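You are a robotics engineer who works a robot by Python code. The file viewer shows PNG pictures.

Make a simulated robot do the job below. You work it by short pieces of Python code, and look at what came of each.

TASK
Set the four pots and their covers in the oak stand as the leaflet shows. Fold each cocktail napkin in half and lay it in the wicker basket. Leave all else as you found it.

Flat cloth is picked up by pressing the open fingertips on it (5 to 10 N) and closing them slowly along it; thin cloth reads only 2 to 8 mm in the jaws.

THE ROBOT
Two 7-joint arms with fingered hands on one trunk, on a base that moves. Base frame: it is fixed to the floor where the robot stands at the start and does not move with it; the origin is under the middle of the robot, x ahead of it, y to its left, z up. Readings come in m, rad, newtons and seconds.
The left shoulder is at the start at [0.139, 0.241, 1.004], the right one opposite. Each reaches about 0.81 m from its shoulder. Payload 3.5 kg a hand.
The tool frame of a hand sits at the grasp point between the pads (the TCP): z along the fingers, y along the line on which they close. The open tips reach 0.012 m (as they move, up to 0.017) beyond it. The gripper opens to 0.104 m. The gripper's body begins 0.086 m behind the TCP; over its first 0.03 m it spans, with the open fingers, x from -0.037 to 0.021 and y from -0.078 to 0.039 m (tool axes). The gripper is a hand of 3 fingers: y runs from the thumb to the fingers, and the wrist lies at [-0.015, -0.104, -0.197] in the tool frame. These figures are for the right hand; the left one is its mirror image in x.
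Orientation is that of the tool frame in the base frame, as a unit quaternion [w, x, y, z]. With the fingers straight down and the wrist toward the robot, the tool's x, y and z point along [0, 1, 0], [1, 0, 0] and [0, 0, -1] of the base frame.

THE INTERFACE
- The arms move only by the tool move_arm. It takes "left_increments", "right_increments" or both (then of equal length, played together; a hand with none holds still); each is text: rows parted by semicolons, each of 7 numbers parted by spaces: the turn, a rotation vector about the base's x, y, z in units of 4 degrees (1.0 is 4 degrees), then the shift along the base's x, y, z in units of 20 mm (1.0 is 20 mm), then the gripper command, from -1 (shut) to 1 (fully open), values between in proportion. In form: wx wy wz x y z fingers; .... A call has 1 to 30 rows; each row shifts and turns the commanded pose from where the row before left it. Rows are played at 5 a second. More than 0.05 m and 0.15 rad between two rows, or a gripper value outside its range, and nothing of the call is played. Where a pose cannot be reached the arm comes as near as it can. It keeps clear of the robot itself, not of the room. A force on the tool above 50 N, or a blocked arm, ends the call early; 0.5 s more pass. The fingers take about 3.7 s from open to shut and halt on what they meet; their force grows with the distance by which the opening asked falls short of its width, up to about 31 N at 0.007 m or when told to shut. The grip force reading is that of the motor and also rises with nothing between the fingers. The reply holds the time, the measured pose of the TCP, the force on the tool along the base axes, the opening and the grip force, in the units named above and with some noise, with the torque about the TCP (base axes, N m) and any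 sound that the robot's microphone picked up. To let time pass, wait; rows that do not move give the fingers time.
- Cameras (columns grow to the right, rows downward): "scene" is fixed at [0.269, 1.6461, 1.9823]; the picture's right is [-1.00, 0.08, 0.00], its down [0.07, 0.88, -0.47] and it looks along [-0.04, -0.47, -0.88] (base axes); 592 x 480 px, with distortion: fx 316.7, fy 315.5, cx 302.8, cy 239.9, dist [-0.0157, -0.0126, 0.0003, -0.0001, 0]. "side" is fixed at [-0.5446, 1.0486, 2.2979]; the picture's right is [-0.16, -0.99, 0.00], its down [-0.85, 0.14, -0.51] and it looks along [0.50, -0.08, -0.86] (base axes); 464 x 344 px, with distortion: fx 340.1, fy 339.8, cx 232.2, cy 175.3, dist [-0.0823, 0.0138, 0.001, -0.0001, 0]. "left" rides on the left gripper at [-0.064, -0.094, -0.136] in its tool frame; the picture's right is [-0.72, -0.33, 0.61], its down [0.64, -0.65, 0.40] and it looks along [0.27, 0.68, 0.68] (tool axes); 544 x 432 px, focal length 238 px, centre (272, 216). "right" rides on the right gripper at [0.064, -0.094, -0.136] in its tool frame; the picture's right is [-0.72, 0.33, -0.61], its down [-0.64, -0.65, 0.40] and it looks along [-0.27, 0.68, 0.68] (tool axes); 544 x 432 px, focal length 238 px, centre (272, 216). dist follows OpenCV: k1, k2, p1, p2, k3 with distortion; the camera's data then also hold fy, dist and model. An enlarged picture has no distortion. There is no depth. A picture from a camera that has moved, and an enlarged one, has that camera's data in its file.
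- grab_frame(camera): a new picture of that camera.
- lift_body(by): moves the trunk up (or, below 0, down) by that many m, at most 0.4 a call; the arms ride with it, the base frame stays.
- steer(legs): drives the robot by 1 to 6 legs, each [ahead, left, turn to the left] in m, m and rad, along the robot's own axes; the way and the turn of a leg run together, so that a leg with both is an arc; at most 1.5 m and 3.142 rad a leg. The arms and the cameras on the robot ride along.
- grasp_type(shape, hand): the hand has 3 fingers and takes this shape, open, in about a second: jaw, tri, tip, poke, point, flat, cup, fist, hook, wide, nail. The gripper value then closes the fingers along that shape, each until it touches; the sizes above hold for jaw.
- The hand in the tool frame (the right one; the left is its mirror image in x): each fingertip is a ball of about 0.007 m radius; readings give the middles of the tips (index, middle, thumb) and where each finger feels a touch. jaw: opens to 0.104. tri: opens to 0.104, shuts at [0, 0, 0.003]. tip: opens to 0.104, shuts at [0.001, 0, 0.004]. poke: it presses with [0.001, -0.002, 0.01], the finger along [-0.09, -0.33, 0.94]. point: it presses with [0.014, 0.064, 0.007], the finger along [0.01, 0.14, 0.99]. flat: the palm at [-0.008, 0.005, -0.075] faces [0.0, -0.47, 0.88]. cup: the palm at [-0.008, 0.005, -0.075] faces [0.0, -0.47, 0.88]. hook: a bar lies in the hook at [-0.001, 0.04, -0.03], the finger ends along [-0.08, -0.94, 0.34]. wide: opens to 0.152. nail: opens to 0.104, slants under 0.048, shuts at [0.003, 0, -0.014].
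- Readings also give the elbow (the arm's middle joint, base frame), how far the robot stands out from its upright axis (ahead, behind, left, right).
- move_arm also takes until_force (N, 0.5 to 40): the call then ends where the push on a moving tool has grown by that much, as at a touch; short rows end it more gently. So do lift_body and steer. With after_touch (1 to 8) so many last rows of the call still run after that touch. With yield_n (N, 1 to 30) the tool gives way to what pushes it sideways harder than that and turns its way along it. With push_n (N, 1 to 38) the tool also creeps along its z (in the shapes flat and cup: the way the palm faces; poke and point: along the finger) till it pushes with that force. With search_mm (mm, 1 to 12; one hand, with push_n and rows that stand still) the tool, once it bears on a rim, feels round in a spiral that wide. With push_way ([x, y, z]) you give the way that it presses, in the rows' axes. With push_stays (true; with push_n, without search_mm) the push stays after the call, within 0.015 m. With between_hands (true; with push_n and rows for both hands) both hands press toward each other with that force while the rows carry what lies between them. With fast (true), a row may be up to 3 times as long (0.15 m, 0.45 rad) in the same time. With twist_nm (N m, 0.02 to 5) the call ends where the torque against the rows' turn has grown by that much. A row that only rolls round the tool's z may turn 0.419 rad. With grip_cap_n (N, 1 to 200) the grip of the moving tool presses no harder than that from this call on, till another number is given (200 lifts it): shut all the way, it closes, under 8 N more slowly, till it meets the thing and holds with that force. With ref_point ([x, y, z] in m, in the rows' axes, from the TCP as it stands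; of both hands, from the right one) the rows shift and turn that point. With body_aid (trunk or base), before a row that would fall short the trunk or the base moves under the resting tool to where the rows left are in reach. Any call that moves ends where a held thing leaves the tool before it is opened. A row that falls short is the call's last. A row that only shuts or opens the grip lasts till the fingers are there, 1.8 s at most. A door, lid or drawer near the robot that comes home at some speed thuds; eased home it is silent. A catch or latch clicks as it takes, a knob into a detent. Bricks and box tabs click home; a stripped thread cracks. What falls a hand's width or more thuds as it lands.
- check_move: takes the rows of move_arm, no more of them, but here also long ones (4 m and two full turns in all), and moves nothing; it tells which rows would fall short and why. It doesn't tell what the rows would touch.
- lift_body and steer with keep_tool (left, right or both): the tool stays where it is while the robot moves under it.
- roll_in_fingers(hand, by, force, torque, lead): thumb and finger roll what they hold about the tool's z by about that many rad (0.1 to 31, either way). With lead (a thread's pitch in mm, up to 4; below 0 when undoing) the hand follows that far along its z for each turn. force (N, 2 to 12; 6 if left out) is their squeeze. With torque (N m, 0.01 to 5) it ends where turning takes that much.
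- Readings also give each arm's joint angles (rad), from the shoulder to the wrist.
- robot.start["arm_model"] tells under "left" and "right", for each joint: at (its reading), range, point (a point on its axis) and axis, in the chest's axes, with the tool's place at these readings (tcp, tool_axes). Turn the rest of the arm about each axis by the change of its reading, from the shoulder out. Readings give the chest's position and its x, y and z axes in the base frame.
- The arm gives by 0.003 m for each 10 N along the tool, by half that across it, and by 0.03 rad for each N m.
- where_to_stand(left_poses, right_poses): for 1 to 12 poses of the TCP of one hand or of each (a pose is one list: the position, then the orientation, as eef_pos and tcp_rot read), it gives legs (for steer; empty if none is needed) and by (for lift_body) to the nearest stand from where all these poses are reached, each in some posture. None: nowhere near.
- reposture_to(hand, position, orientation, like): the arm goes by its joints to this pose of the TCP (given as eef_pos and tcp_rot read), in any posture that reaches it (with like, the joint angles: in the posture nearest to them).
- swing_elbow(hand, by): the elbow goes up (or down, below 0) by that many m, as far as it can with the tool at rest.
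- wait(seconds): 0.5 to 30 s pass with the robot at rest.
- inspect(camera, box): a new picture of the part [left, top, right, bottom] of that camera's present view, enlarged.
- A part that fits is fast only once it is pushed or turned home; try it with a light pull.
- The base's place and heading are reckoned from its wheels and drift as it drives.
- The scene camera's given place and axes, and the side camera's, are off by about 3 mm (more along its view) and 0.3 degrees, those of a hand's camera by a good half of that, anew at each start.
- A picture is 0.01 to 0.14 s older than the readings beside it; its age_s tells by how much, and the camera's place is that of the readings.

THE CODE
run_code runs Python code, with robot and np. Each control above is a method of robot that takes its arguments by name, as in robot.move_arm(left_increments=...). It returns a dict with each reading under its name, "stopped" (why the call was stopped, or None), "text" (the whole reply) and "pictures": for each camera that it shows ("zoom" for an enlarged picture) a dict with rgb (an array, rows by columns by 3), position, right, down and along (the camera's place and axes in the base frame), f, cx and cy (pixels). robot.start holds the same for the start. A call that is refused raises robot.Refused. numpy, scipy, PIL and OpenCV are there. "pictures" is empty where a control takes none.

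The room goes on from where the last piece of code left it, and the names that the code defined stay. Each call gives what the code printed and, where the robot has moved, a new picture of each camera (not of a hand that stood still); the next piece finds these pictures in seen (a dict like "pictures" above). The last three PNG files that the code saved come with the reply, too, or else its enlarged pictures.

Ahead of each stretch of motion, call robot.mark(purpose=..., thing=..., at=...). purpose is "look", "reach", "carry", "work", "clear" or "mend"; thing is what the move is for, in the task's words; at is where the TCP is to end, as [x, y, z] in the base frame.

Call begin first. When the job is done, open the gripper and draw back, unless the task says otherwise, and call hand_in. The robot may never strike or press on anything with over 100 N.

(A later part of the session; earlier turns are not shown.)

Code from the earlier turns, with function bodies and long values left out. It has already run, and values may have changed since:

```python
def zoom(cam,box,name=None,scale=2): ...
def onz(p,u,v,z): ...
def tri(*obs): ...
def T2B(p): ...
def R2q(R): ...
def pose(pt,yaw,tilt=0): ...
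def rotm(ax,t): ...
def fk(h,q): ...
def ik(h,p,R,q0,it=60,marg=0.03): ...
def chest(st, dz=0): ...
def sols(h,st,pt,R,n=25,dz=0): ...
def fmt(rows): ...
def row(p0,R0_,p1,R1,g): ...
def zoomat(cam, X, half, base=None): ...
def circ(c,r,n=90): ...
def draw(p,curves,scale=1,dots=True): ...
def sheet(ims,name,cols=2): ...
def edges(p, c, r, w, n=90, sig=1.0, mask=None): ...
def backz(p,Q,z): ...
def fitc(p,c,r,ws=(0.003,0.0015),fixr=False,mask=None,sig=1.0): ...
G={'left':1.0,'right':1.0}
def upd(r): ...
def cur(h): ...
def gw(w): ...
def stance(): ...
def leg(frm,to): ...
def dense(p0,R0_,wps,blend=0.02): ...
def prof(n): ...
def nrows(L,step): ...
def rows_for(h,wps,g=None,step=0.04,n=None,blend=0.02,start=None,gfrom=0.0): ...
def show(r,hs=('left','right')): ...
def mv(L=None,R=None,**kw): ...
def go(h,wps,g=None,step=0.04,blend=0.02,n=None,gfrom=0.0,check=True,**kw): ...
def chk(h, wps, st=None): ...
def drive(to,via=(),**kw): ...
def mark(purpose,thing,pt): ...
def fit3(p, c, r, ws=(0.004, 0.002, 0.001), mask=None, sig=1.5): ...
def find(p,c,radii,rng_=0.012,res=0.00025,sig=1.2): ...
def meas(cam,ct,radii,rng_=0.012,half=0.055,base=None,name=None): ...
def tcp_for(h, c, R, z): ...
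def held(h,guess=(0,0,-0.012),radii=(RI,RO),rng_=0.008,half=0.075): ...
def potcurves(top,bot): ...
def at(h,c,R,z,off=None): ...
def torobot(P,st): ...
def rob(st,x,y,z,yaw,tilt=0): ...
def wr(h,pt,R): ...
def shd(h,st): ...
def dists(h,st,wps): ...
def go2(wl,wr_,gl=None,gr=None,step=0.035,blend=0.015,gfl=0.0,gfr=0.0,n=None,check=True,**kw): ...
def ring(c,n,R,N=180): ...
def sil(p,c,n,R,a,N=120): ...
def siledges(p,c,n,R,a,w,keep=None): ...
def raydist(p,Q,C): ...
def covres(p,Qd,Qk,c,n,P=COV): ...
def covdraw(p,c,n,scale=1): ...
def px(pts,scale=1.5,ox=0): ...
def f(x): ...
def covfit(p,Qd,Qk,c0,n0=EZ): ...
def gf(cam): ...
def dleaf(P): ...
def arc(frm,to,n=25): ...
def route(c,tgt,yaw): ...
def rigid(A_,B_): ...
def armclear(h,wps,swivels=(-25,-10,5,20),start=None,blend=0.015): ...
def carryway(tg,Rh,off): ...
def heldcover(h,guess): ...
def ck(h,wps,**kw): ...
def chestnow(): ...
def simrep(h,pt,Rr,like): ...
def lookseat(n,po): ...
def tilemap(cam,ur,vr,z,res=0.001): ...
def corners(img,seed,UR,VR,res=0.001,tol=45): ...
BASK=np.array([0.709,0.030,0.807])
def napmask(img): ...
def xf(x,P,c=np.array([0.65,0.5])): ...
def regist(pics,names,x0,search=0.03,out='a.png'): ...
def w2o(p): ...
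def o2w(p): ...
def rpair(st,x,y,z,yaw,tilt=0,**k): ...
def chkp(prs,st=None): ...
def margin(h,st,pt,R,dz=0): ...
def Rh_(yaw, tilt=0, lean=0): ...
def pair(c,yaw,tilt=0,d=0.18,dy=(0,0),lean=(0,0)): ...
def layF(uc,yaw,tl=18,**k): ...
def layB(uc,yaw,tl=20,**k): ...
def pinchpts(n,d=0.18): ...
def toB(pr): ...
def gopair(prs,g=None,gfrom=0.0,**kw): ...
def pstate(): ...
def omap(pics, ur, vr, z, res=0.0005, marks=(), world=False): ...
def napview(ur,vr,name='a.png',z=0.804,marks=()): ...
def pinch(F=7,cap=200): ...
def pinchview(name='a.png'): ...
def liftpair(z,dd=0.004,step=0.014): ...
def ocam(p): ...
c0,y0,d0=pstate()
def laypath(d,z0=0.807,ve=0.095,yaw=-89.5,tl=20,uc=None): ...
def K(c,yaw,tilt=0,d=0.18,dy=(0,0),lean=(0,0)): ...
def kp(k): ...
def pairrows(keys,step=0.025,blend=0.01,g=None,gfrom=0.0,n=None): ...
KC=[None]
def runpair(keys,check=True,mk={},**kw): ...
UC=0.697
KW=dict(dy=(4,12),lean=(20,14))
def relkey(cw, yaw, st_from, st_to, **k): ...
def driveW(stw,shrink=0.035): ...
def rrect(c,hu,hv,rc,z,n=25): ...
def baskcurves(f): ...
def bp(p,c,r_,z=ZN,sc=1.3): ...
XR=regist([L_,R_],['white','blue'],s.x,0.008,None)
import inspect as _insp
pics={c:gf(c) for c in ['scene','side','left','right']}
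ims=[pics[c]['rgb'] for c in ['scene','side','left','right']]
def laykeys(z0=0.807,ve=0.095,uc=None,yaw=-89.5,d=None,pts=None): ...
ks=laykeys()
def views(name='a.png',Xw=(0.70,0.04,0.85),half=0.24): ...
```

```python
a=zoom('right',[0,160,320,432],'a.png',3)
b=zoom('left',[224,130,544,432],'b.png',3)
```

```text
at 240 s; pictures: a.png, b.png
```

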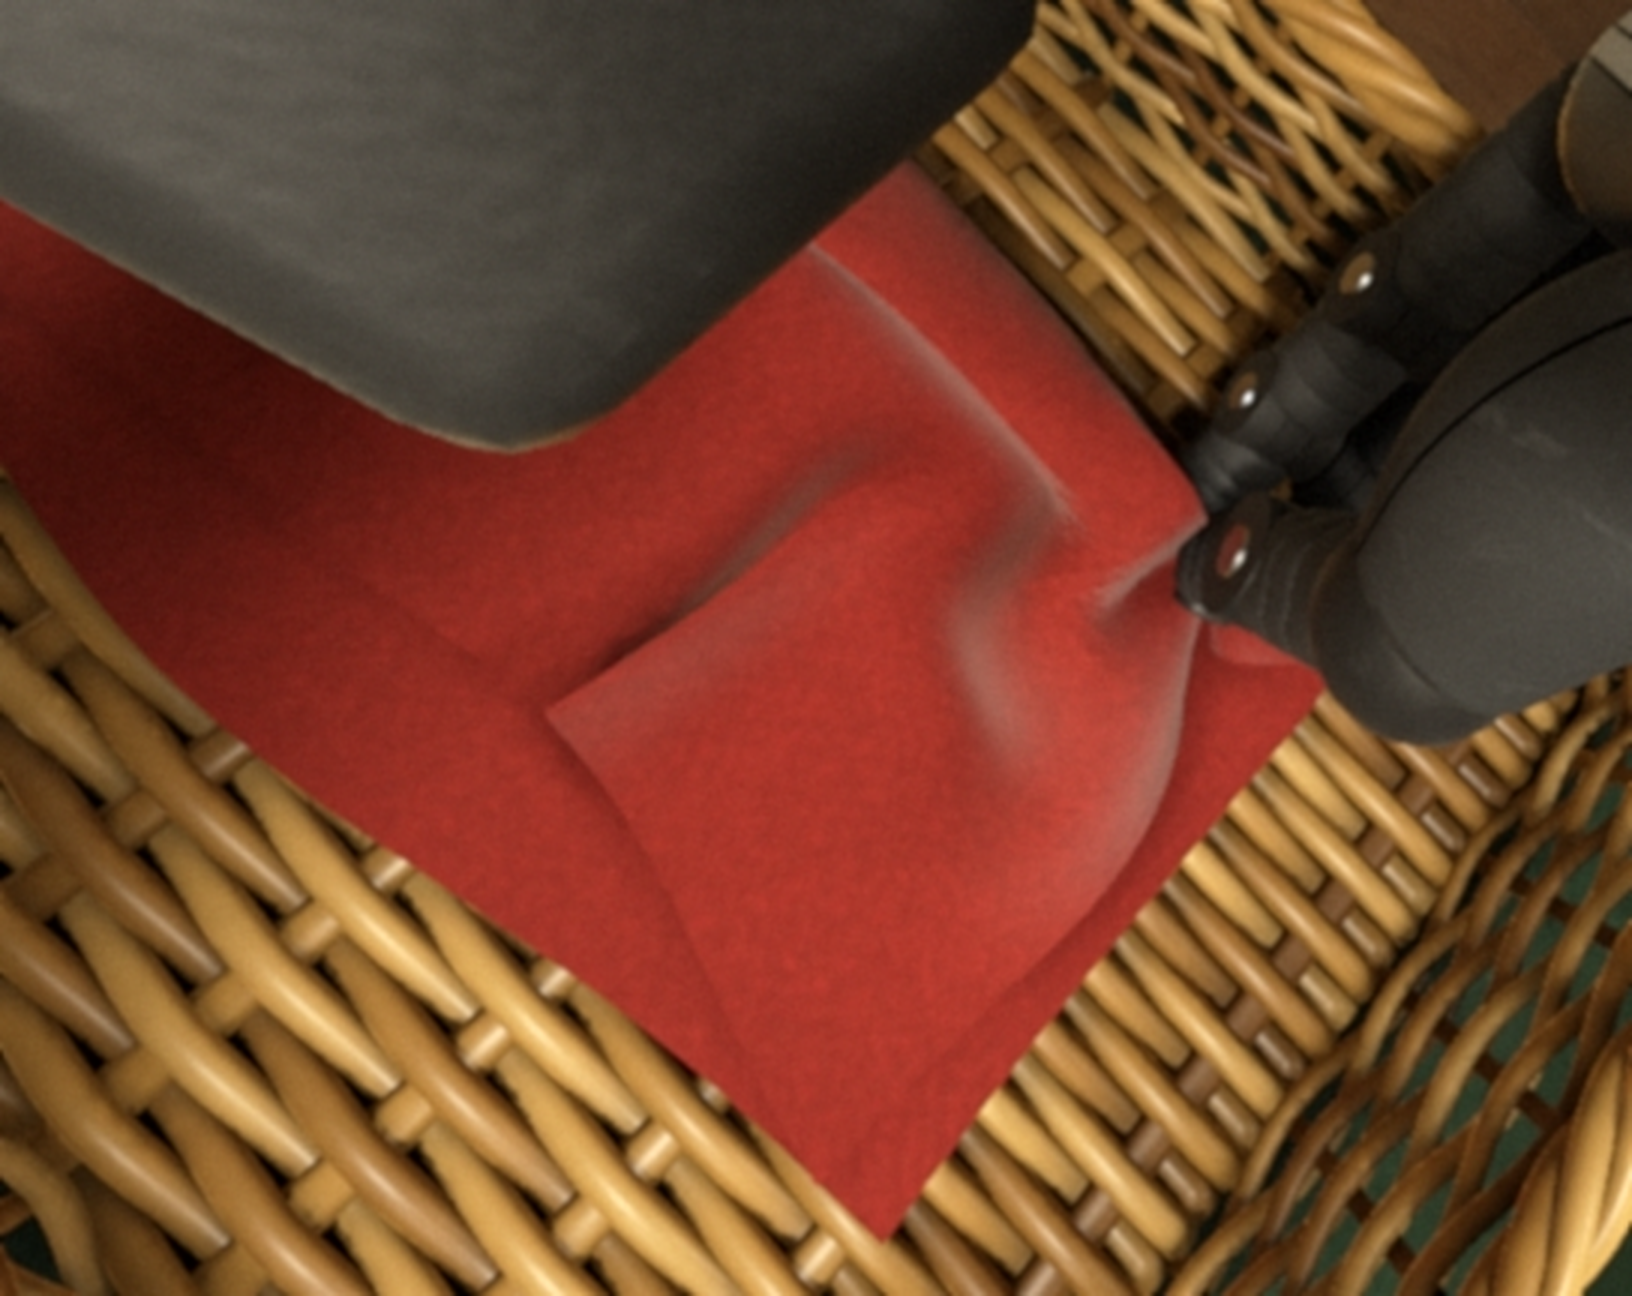

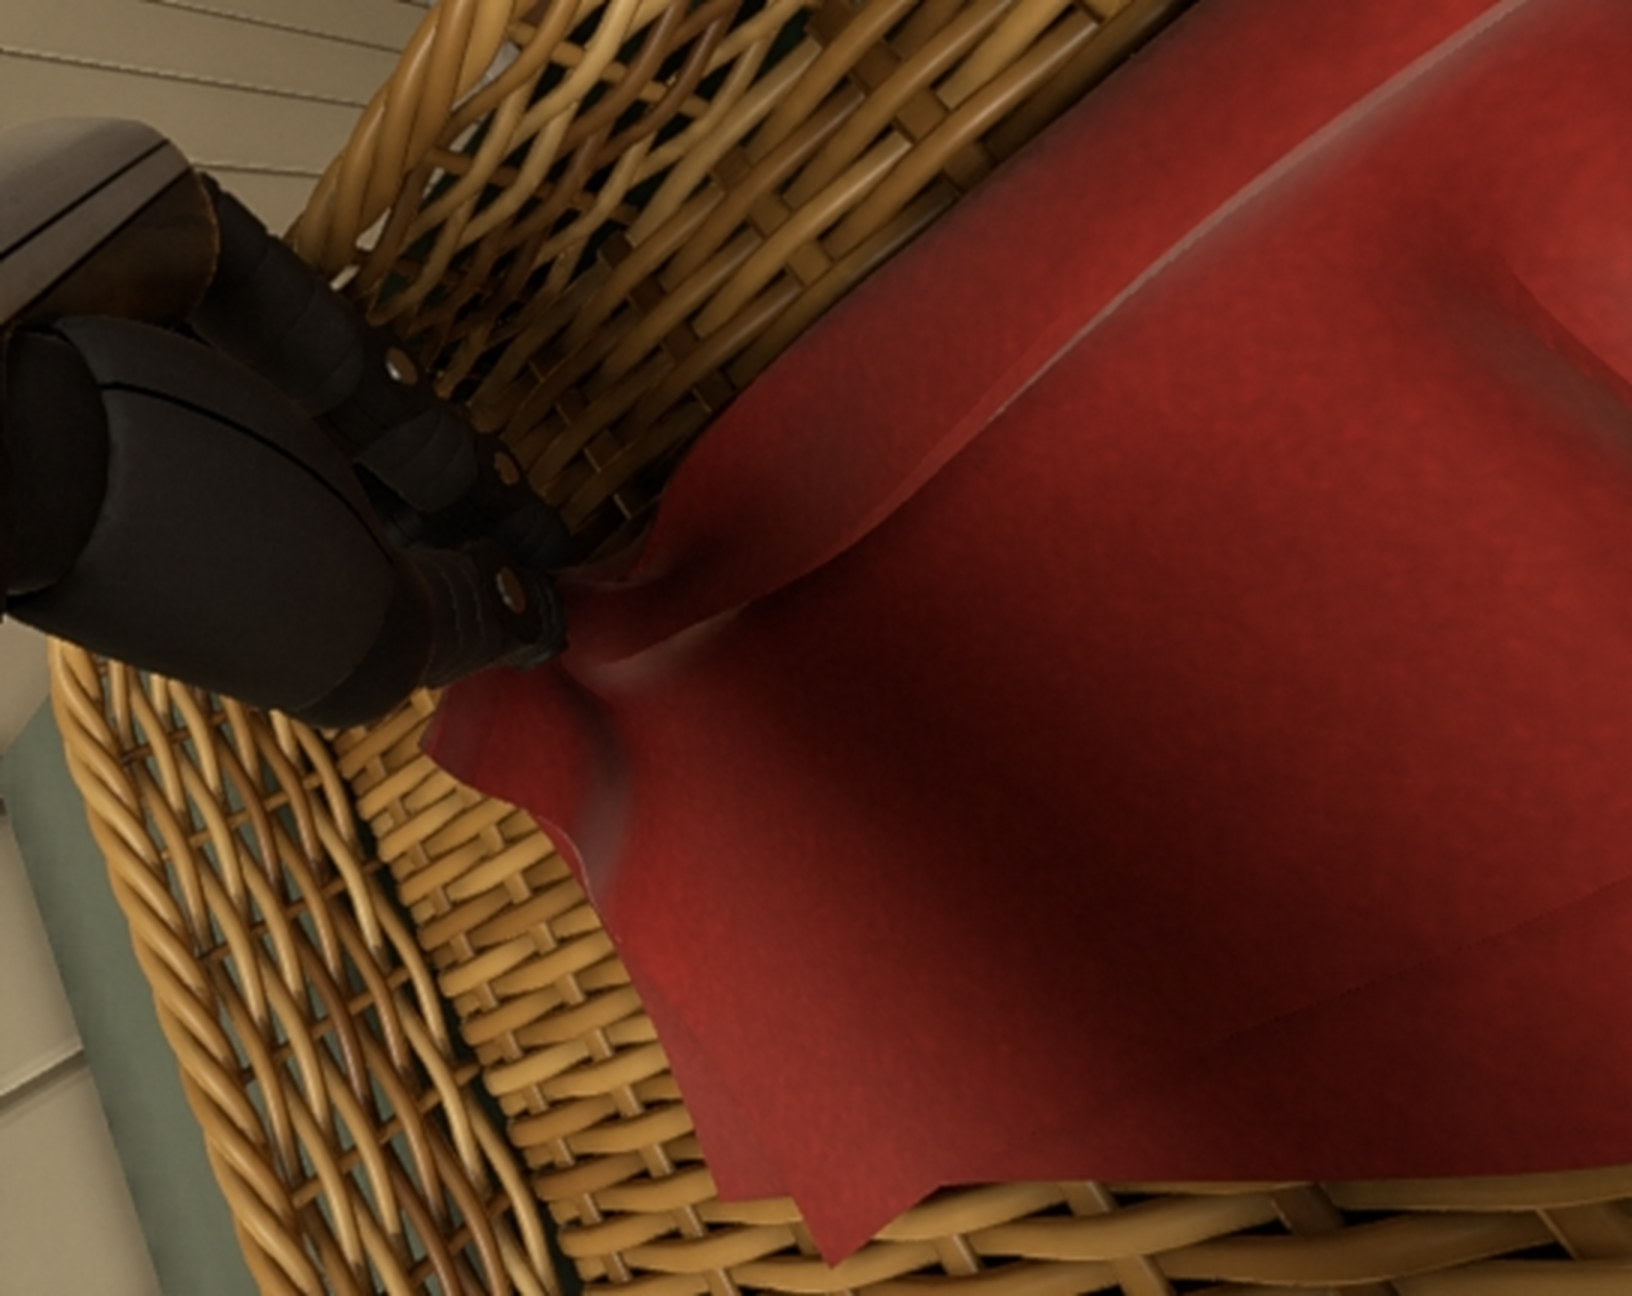

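```python
pl=gf('left'); pr=gf('right')
c=w2o([0.70,0.03,0.81])
o=omap([pl,pr],(c[0]-0.2,c[0]+0.2),(c[1]-0.13,c[1]+0.13),0.811,res=0.0005)
print(type(o), getattr(o,'size',None) if not isinstance(o,(list,tuple)) else [type(x) for x in o])
```

```text
<class 'numpy.ndarray'> 1248000
at 240 s; pictures: none, as the robot has not moved
```

```python
o1=omap([pl],(c[0]-0.2,c[0]+0.2),(c[1]-0.13,c[1]+0.13),0.811,res=0.0005)
o2=omap([pr],(c[0]-0.2,c[0]+0.2),(c[1]-0.13,c[1]+0.13),0.811,res=0.0005)
print(o1.shape)
sheet([o1,o2],'a.png',2)
```

```text
(800, 520, 3)
at 240 s; pictures: a.png
```

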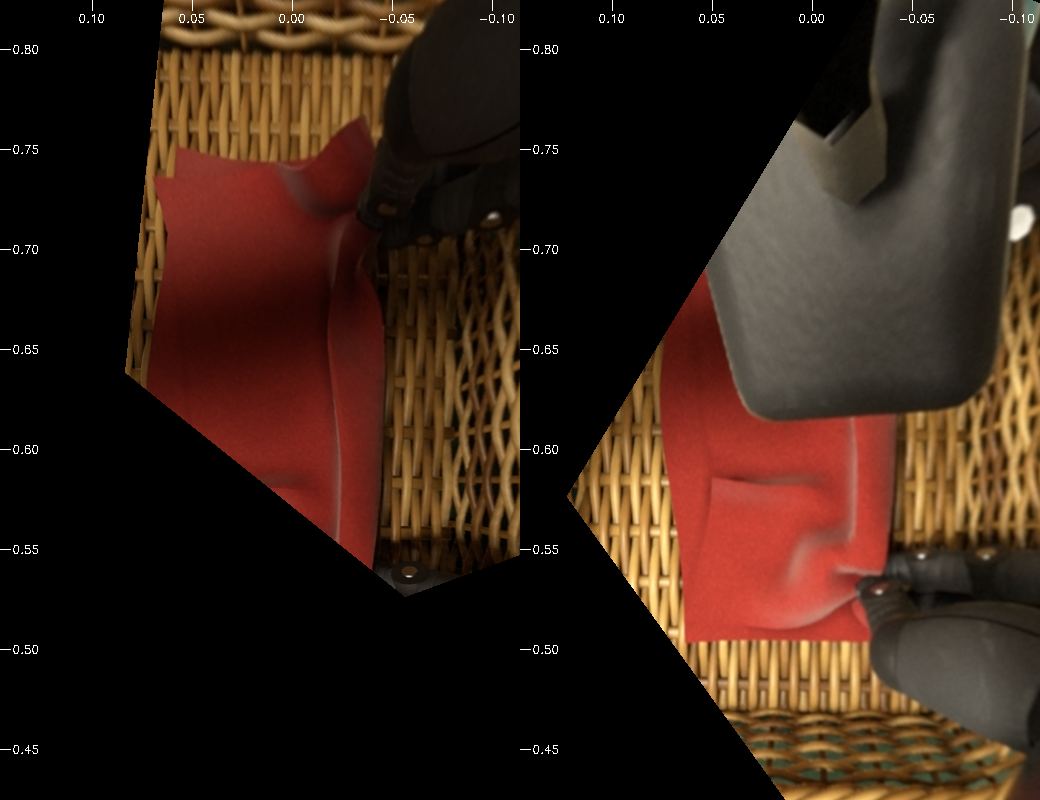

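```python
k0=KC[0].copy()
def kadd(k,du=0,dv=0,dz=0,dt=0):
    k=k.copy(); k[0]+=du; k[1]+=dv; k[2]+=dz; k[4]+=dt; return k
mark('clear','red cocktail napkin',kadd(k0,0,0.03,0.09)[:3])
r=runpair([kadd(k0,0,0.005,0.0,2)],g=gw(0.028),gfrom=0.0,n=5)
print(G)
```

```text
t=241.2 stopped: None
  left T [ 0.7021 -0.0393  0.8318] yaw -82.1 z [ 0.31   0.317 -0.896] F [2.4, -1.4, -0.8] w 0.0299 g 0.0 elb [0.55 0.26 1.02] q [ 1.98 -0.16 -1.52  0.81  1.33 -1.25 -0.23]
  right T [ 0.5374 -0.0323  0.8322] yaw -75.4 z [ 0.169  0.353 -0.92 ] F [0.5, -0.2, -0.9] w 0.0303 g 0.0 elb [ 0.31 -0.23  1.1 ] q [ 2.34  0.58 -1.9   2.1   1.45 -1.44  2.58]
  > left joints allow a turn about the tool's z of: [0.175, -0.349]
  > right joints allow a turn about the tool's z of: [0.349, -1.745]
  > stops so far: 1
{'left': -0.46153846153846145, 'right': -0.46153846153846145}
at 241 s; pictures: scene, right, left, side
```

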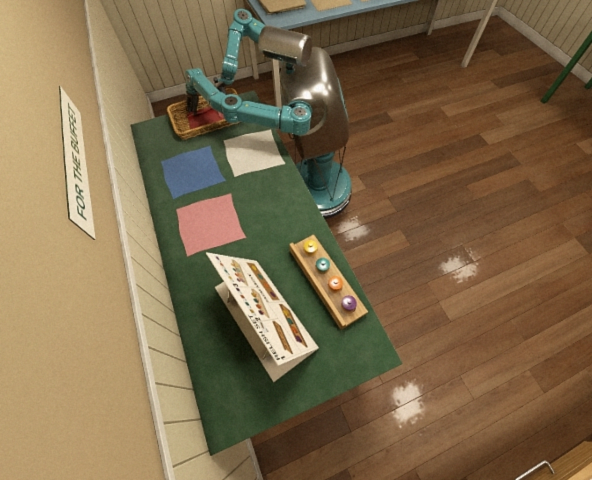

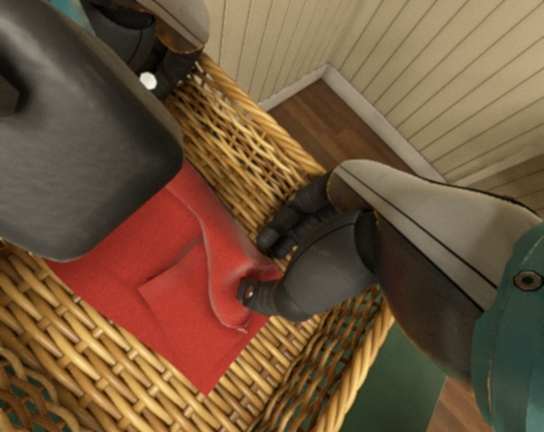

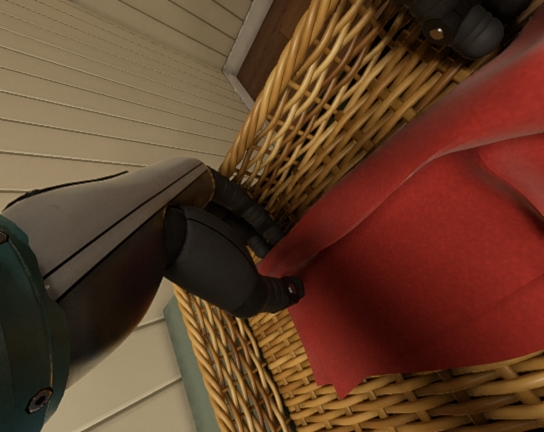

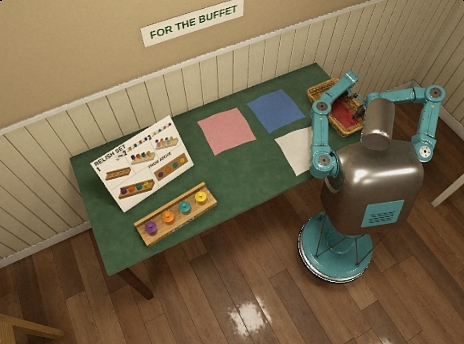

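```python
a=zoom('right',[100,170,340,410],'a.png',2)
pl=gf('left'); pr=gf('right')
o1=omap([pl],(c[0]-0.2,c[0]+0.2),(c[1]-0.13,c[1]+0.13),0.811,res=0.0005)
o2=omap([pr],(c[0]-0.2,c[0]+0.2),(c[1]-0.13,c[1]+0.13),0.811,res=0.0005)
sheet([o1,o2],'b.png',2)
```

```text
at 241 s; pictures: a.png, b.png
```

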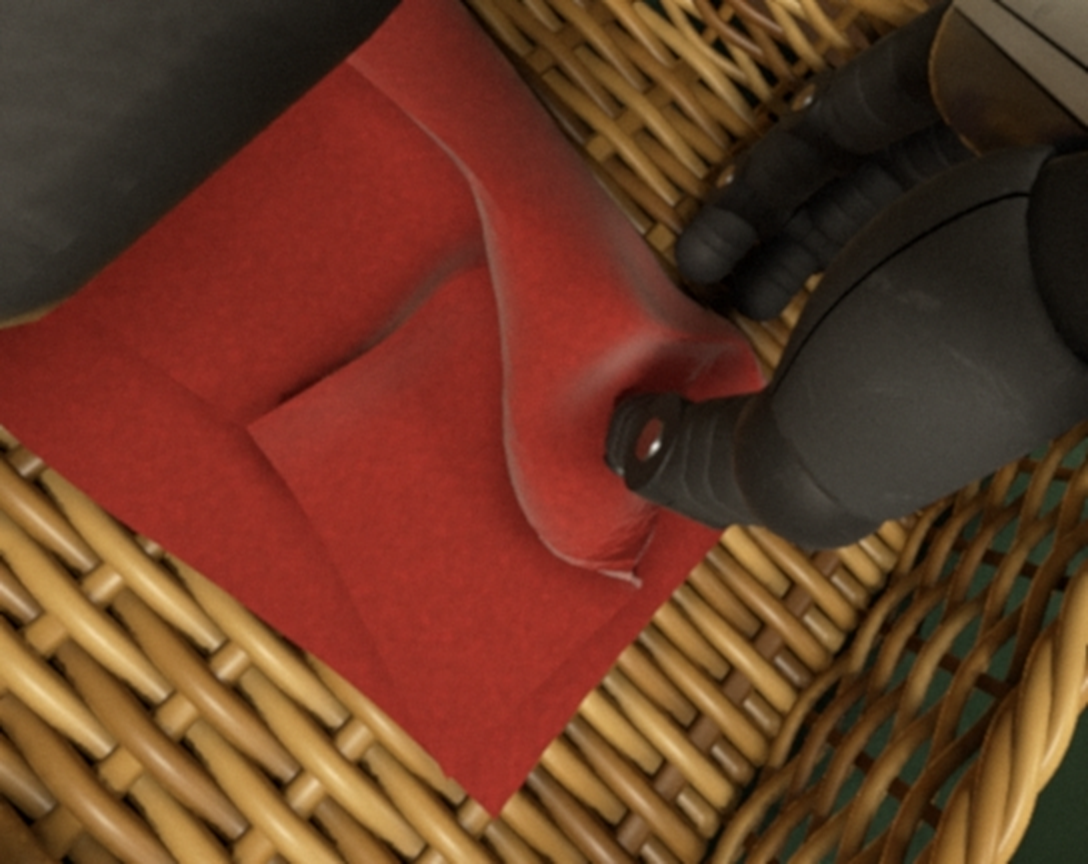

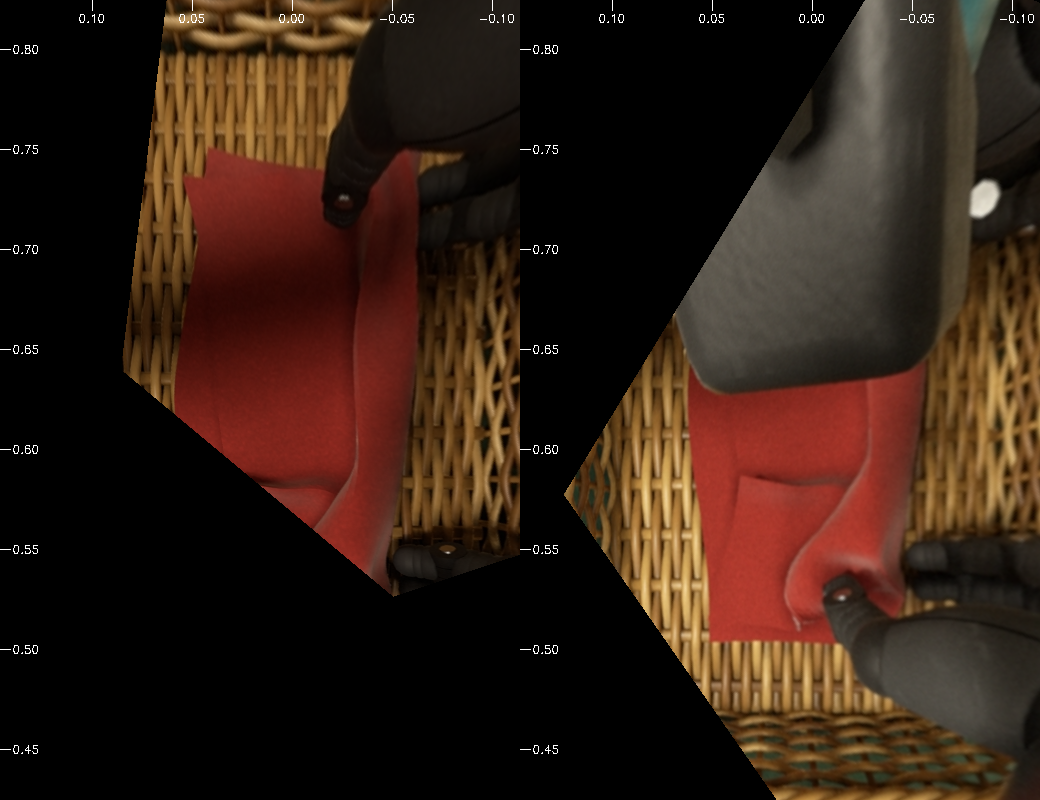

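```python
k1=KC[0].copy()
print(kp(k1)[0][0],kp(k1)[1][0], np.shape(kp(k1)[0][1]))
wl=[kp(kadd(k1,0,0.004,0.015,4))[0],kp(kadd(k1,0,0.012,0.04,8))[0]]
wr=[kp(kadd(k1,0,-0.004,0.012,12))[1],kp(kadd(k1,0,-0.018,0.035,16))[1]]
r=go2(wl,wr,step=0.008)
```

```text
[ 0.7015 -0.0387  0.832 ] [ 0.5371 -0.0325  0.832 ] (3, 3)
Traceback (most recent call last):
  File "code112", line 6, in <module>
    r=go2(wl,wr,step=0.008)
  File "code30", line 6, in go2
    t=robot.check_move(left_increments=fmt(L),right_increments=fmt(R))['text']
      ~~~~~~~~~~~~~~~~^^^^^^^^^^^^^^^^^^^^^^^^^^^^^^^^^^^^^^^^^^^^^^^^
Refused: the rows must be a list of 1 to 30 entries
at 241 s; pictures: none, as the robot has not moved
```

```python
print(cur('right')[0], T2B(wr[0][0]))
print(np.round(cur('right')[1],2)); print(np.round(wr[0][1],2))
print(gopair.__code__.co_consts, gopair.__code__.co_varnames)
```

```text
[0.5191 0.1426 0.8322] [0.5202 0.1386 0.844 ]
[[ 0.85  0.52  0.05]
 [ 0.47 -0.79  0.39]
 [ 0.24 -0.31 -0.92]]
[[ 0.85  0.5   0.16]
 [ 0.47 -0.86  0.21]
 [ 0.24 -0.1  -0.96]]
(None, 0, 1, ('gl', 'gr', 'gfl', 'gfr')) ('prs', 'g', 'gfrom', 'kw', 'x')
at 241 s; pictures: none, as the robot has not moved
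```

```python
r=gopair(list(zip(wl,wr)),step=0.008)
```

```text
t=244.3 stopped: None
  left T [ 0.7015 -0.0266  0.8723] yaw -84.7 z [ 0.334  0.187 -0.924] F [2.1, -0.9, -0.3] w 0.0299 g 0.0 elb [0.58 0.31 1.04] q [ 2.03  0.03 -1.48  1.09  1.35 -1.2  -0.14]
  right T [ 0.5369 -0.0508  0.8665] yaw -79.6 z [ 0.227  0.072 -0.971] F [-0.6, 0.2, -0.8] w 0.0292 g 0.0 elb [ 0.33 -0.2   1.14] q [ 2.46  0.43 -1.94  2.11  1.44 -1.65  2.69]
  > left joints allow a turn about the tool's z of: [0.524, -0.349]
  > right joints allow a turn about the tool's z of: [0.524, -1.92]
  > stops so far: 1
at 244 s; pictures: scene, right, left, side
```

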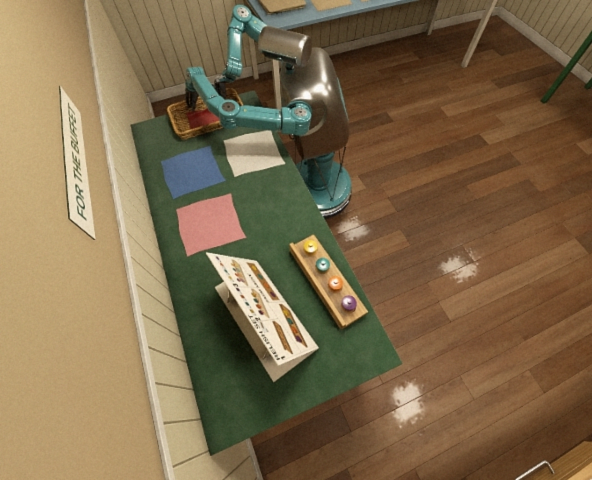

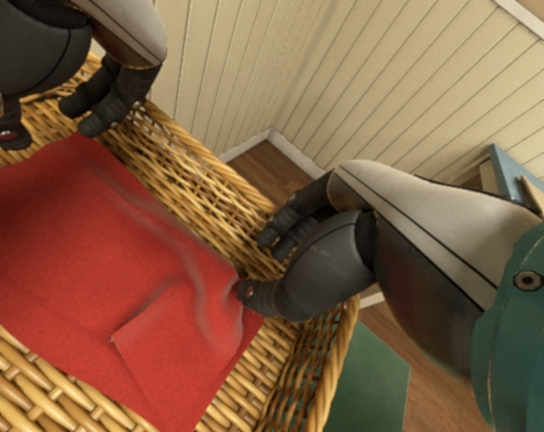

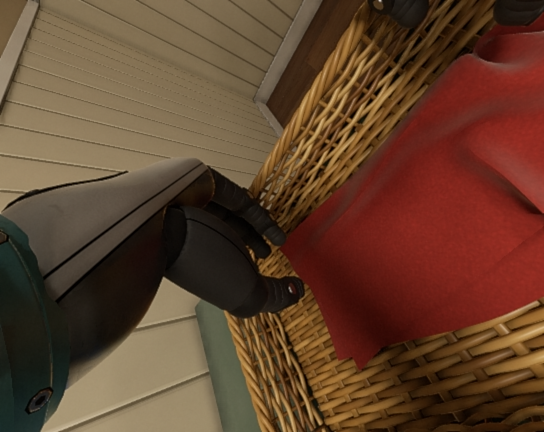

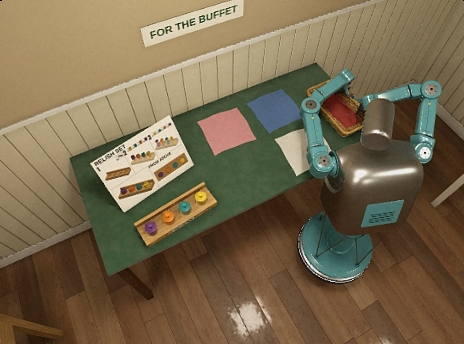

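```python
def bview(name='a.png',z=0.811):
    pl=gf('left'); pr=gf('right')
    c=w2o([0.70,0.02,0.81])
    o1=omap([pl],(c[0]-0.2,c[0]+0.2),(c[1]-0.14,c[1]+0.14),z,res=0.0005)
    o2=omap([pr],(c[0]-0.2,c[0]+0.2),(c[1]-0.14,c[1]+0.14),z,res=0.0005)
    sheet([o1,o2],name,2)
bview()
b=zoom('left',[250,0,544,380],'b.png',2)
```

```text
at 244 s; pictures: a.png, b.png
```

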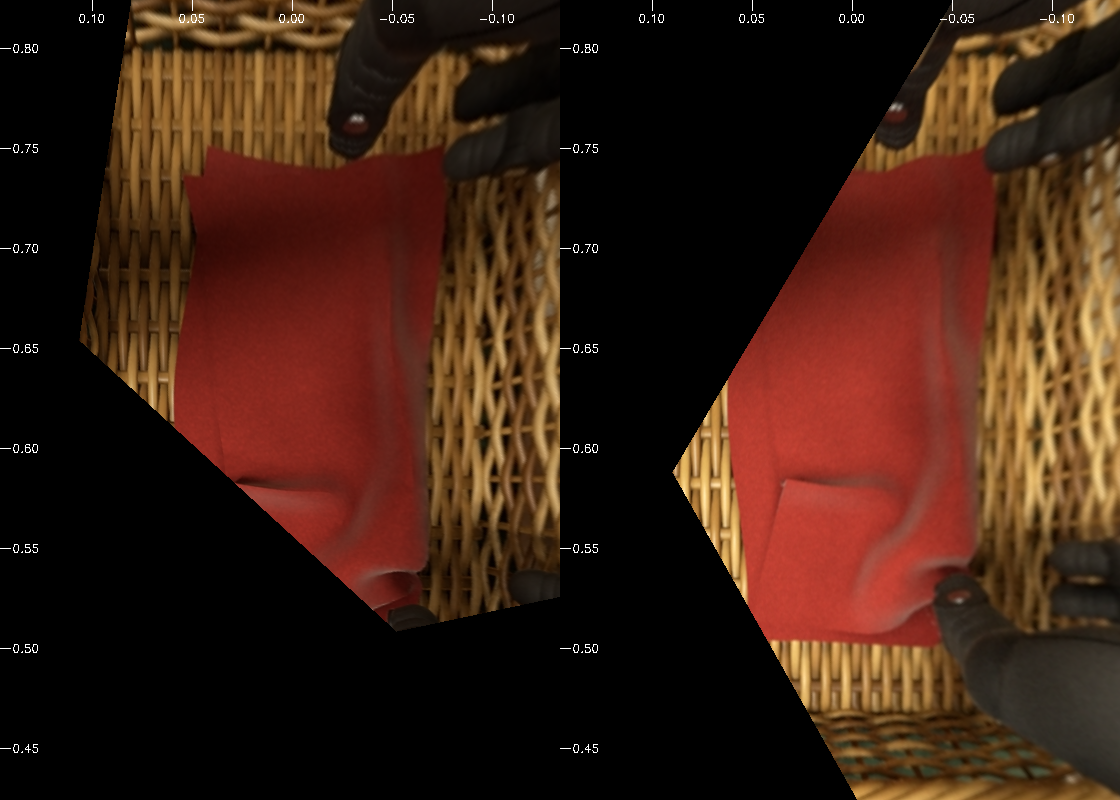

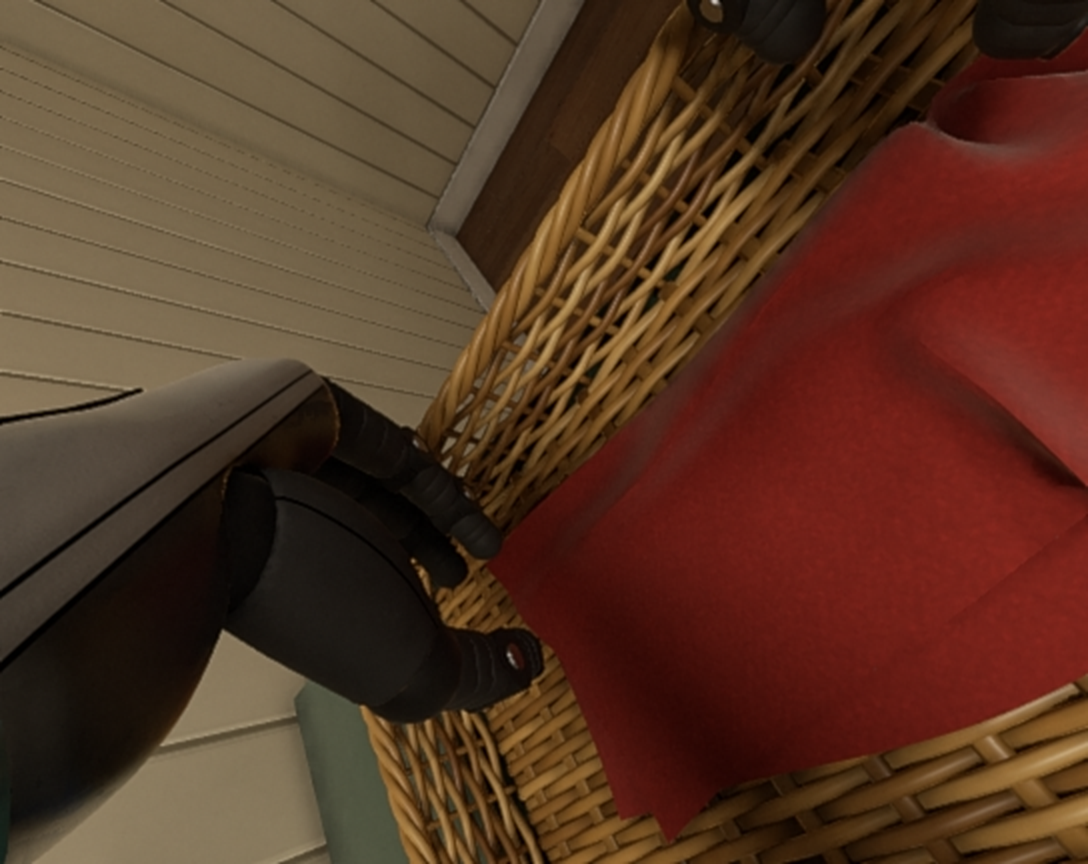

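```python
def readykey(ahead,z=0.93,d=0.18,st=None):
    st=stance() if st is None else st
    a=np.radians(st[2])
    return K([st[0]+ahead*np.cos(a),st[1]+ahead*np.sin(a),z],st[2],0.9,d=d)
def unturn(ka,kb,n=5):
    return [ka+(kb-ka)*t for t in np.linspace(0,1,n+1)]
ka=K([0.620,-0.015,0.915],-88,-3,d=0.172,**KW)
kb=readykey(0.511,0.93,0.175)
print(kb)
keys=unturn(ka,kb)
print(chkp([kp(k) for k in keys]))
```

```text
[  0.5609   0.0788   0.93   -21.3162   0.9      0.175    0.       0.
   0.       0.    ]
every row is in reach
at 244 s; pictures: scene, side
```

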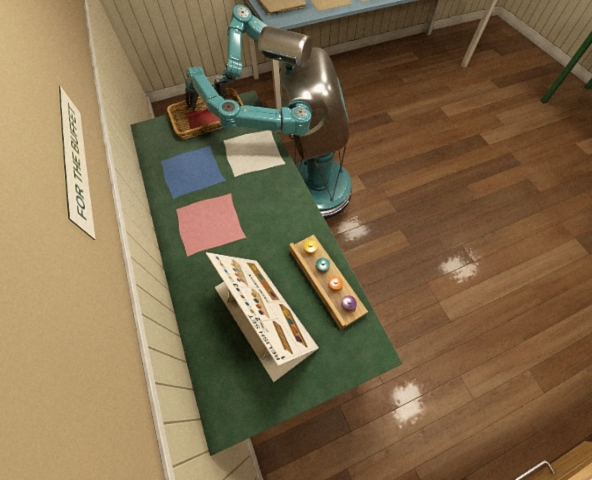

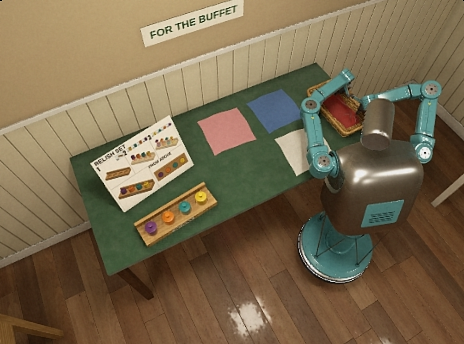

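```python
cw=w2o([0.571,0.337,0.812])
mark('reach','white cocktail napkin',cw)
r=gopair([kp(k) for k in keys],g=gw(0.04),gfrom=0.3,step=0.025)
KC[0]=kb.copy()
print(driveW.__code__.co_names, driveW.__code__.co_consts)
```

```text
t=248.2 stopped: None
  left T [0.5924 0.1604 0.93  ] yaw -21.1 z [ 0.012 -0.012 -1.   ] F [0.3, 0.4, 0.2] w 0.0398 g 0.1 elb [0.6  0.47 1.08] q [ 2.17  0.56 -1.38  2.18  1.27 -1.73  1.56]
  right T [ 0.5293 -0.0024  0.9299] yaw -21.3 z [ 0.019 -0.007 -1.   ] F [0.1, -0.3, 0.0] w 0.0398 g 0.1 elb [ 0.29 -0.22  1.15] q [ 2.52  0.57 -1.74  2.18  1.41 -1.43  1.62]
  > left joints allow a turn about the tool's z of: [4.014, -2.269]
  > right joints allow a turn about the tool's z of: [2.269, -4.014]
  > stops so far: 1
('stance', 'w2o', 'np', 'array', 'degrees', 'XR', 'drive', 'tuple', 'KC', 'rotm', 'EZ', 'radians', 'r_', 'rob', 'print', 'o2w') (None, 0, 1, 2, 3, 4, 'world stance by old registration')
at 248 s; pictures: scene, right, left, side
```

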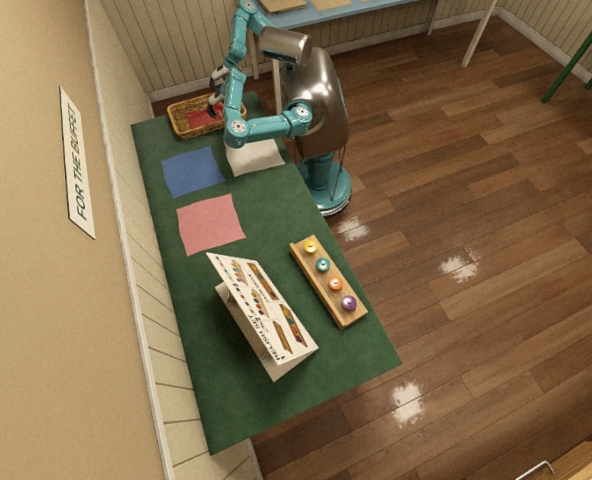

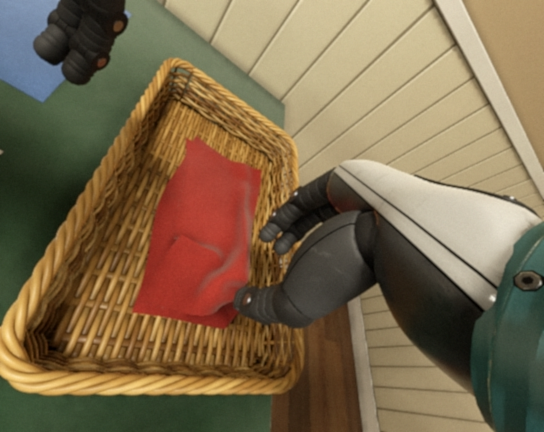

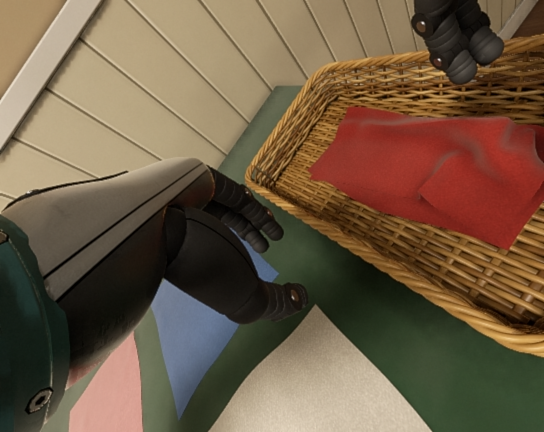

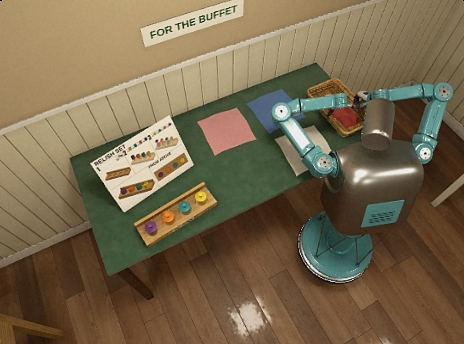

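```python
pl=gf('left'); pr=gf('right')
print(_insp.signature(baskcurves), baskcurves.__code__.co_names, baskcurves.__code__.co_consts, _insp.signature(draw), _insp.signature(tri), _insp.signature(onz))
o1=omap([pl],(0.45,0.95),(-0.15,0.22),0.858,res=0.0007,world=True)
o2=omap([pr],(0.45,0.95),(-0.15,0.22),0.858,res=0.0007,world=True)
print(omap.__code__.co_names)
c=w2o([0.70,0.02,0.81])
o1=omap([pl],(c[0]-0.25,c[0]+0.25),(c[1]-0.17,c[1]+0.17),0.855,res=0.0007)
o2=omap([pr],(c[0]-0.25,c[0]+0.25),(c[1]-0.17,c[1]+0.17),0.855,res=0.0007)
sheet([o1,o2],'a.png',2)
o1=omap([pl],(c[0]-0.2,c[0]+0.2),(c[1]-0.14,c[1]+0.14),0.811,res=0.0005)
o2=omap([pr],(c[0]-0.2,c[0]+0.2),(c[1]-0.14,c[1]+0.14),0.811,res=0.0005)
sheet([o1,o2],'b.png',2)
print(w2o([BASK[0],BASK[1],0.85]),BASK)
```

```text
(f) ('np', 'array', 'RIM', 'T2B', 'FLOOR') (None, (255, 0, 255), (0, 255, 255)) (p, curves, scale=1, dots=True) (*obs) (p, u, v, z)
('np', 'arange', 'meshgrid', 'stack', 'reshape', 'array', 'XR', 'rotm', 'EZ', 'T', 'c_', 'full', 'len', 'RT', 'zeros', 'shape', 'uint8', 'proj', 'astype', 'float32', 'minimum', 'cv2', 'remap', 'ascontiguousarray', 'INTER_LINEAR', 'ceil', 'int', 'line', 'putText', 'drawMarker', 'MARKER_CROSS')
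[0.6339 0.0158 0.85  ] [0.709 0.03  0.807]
at 248 s; pictures: a.png, b.png
```

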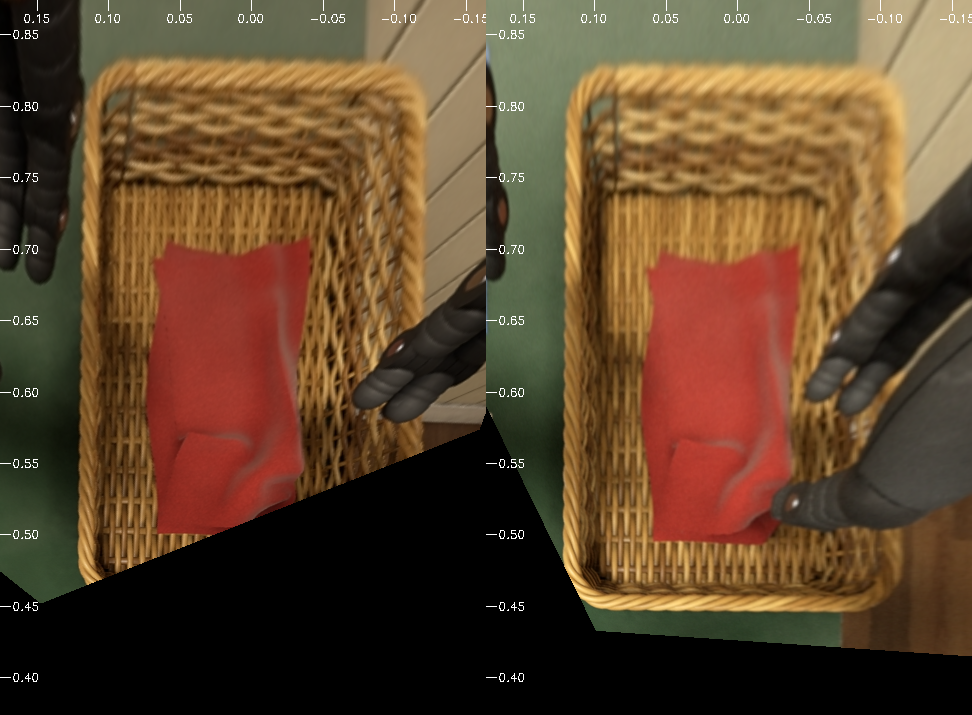

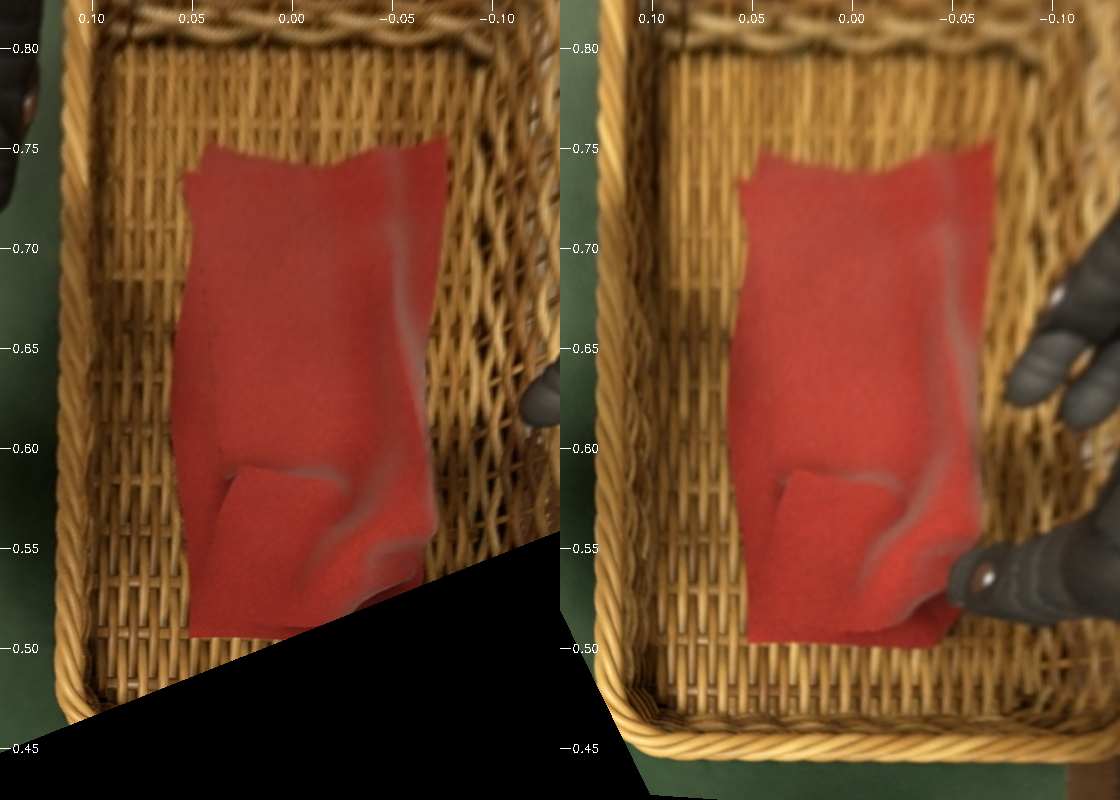

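```python
BASK0=BASK.copy()
BW=o2w([0.638,0.001,0.807]); print('basket now',BW)
BYAW=-0.6-np.degrees(XR[2]); print(BYAW)
driveW((0.06,0.337,0.0))
pl=gf('left'); pr=gf('right')
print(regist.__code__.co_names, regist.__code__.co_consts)
XRn=regist([pl,pr],['white','blue','pink'],XR,0.03,'a.png'); print(XRn, XR)
```

```text
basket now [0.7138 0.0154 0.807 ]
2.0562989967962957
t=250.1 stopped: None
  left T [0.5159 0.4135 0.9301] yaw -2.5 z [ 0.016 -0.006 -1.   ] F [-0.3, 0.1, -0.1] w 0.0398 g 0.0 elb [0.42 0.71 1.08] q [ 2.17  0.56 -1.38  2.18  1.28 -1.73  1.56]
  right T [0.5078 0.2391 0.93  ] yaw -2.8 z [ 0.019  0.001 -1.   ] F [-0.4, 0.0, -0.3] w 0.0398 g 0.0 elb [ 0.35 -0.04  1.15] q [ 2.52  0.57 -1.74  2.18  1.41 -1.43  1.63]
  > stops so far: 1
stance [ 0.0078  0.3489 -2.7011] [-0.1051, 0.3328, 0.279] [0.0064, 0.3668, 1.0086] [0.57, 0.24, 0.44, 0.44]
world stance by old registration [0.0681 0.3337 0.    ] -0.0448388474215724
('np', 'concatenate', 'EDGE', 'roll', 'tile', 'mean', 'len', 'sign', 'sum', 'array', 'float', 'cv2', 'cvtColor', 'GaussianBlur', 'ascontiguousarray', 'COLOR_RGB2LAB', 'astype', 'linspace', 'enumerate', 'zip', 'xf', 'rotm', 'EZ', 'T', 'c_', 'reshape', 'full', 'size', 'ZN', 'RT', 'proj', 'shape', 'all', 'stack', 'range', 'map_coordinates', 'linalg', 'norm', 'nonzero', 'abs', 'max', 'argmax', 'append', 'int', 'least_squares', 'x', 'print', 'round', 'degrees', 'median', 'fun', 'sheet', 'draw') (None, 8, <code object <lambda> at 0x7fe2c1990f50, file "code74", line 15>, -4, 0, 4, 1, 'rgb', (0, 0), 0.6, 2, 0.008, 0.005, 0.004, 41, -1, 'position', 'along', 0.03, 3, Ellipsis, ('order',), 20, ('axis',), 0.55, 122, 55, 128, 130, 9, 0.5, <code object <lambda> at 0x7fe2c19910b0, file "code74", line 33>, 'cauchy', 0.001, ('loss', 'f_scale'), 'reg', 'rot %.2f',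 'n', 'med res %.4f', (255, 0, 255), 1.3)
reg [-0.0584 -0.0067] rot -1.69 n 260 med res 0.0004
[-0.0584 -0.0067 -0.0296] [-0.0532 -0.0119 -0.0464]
at 250 s; pictures: scene, right, left, side, a.png
```

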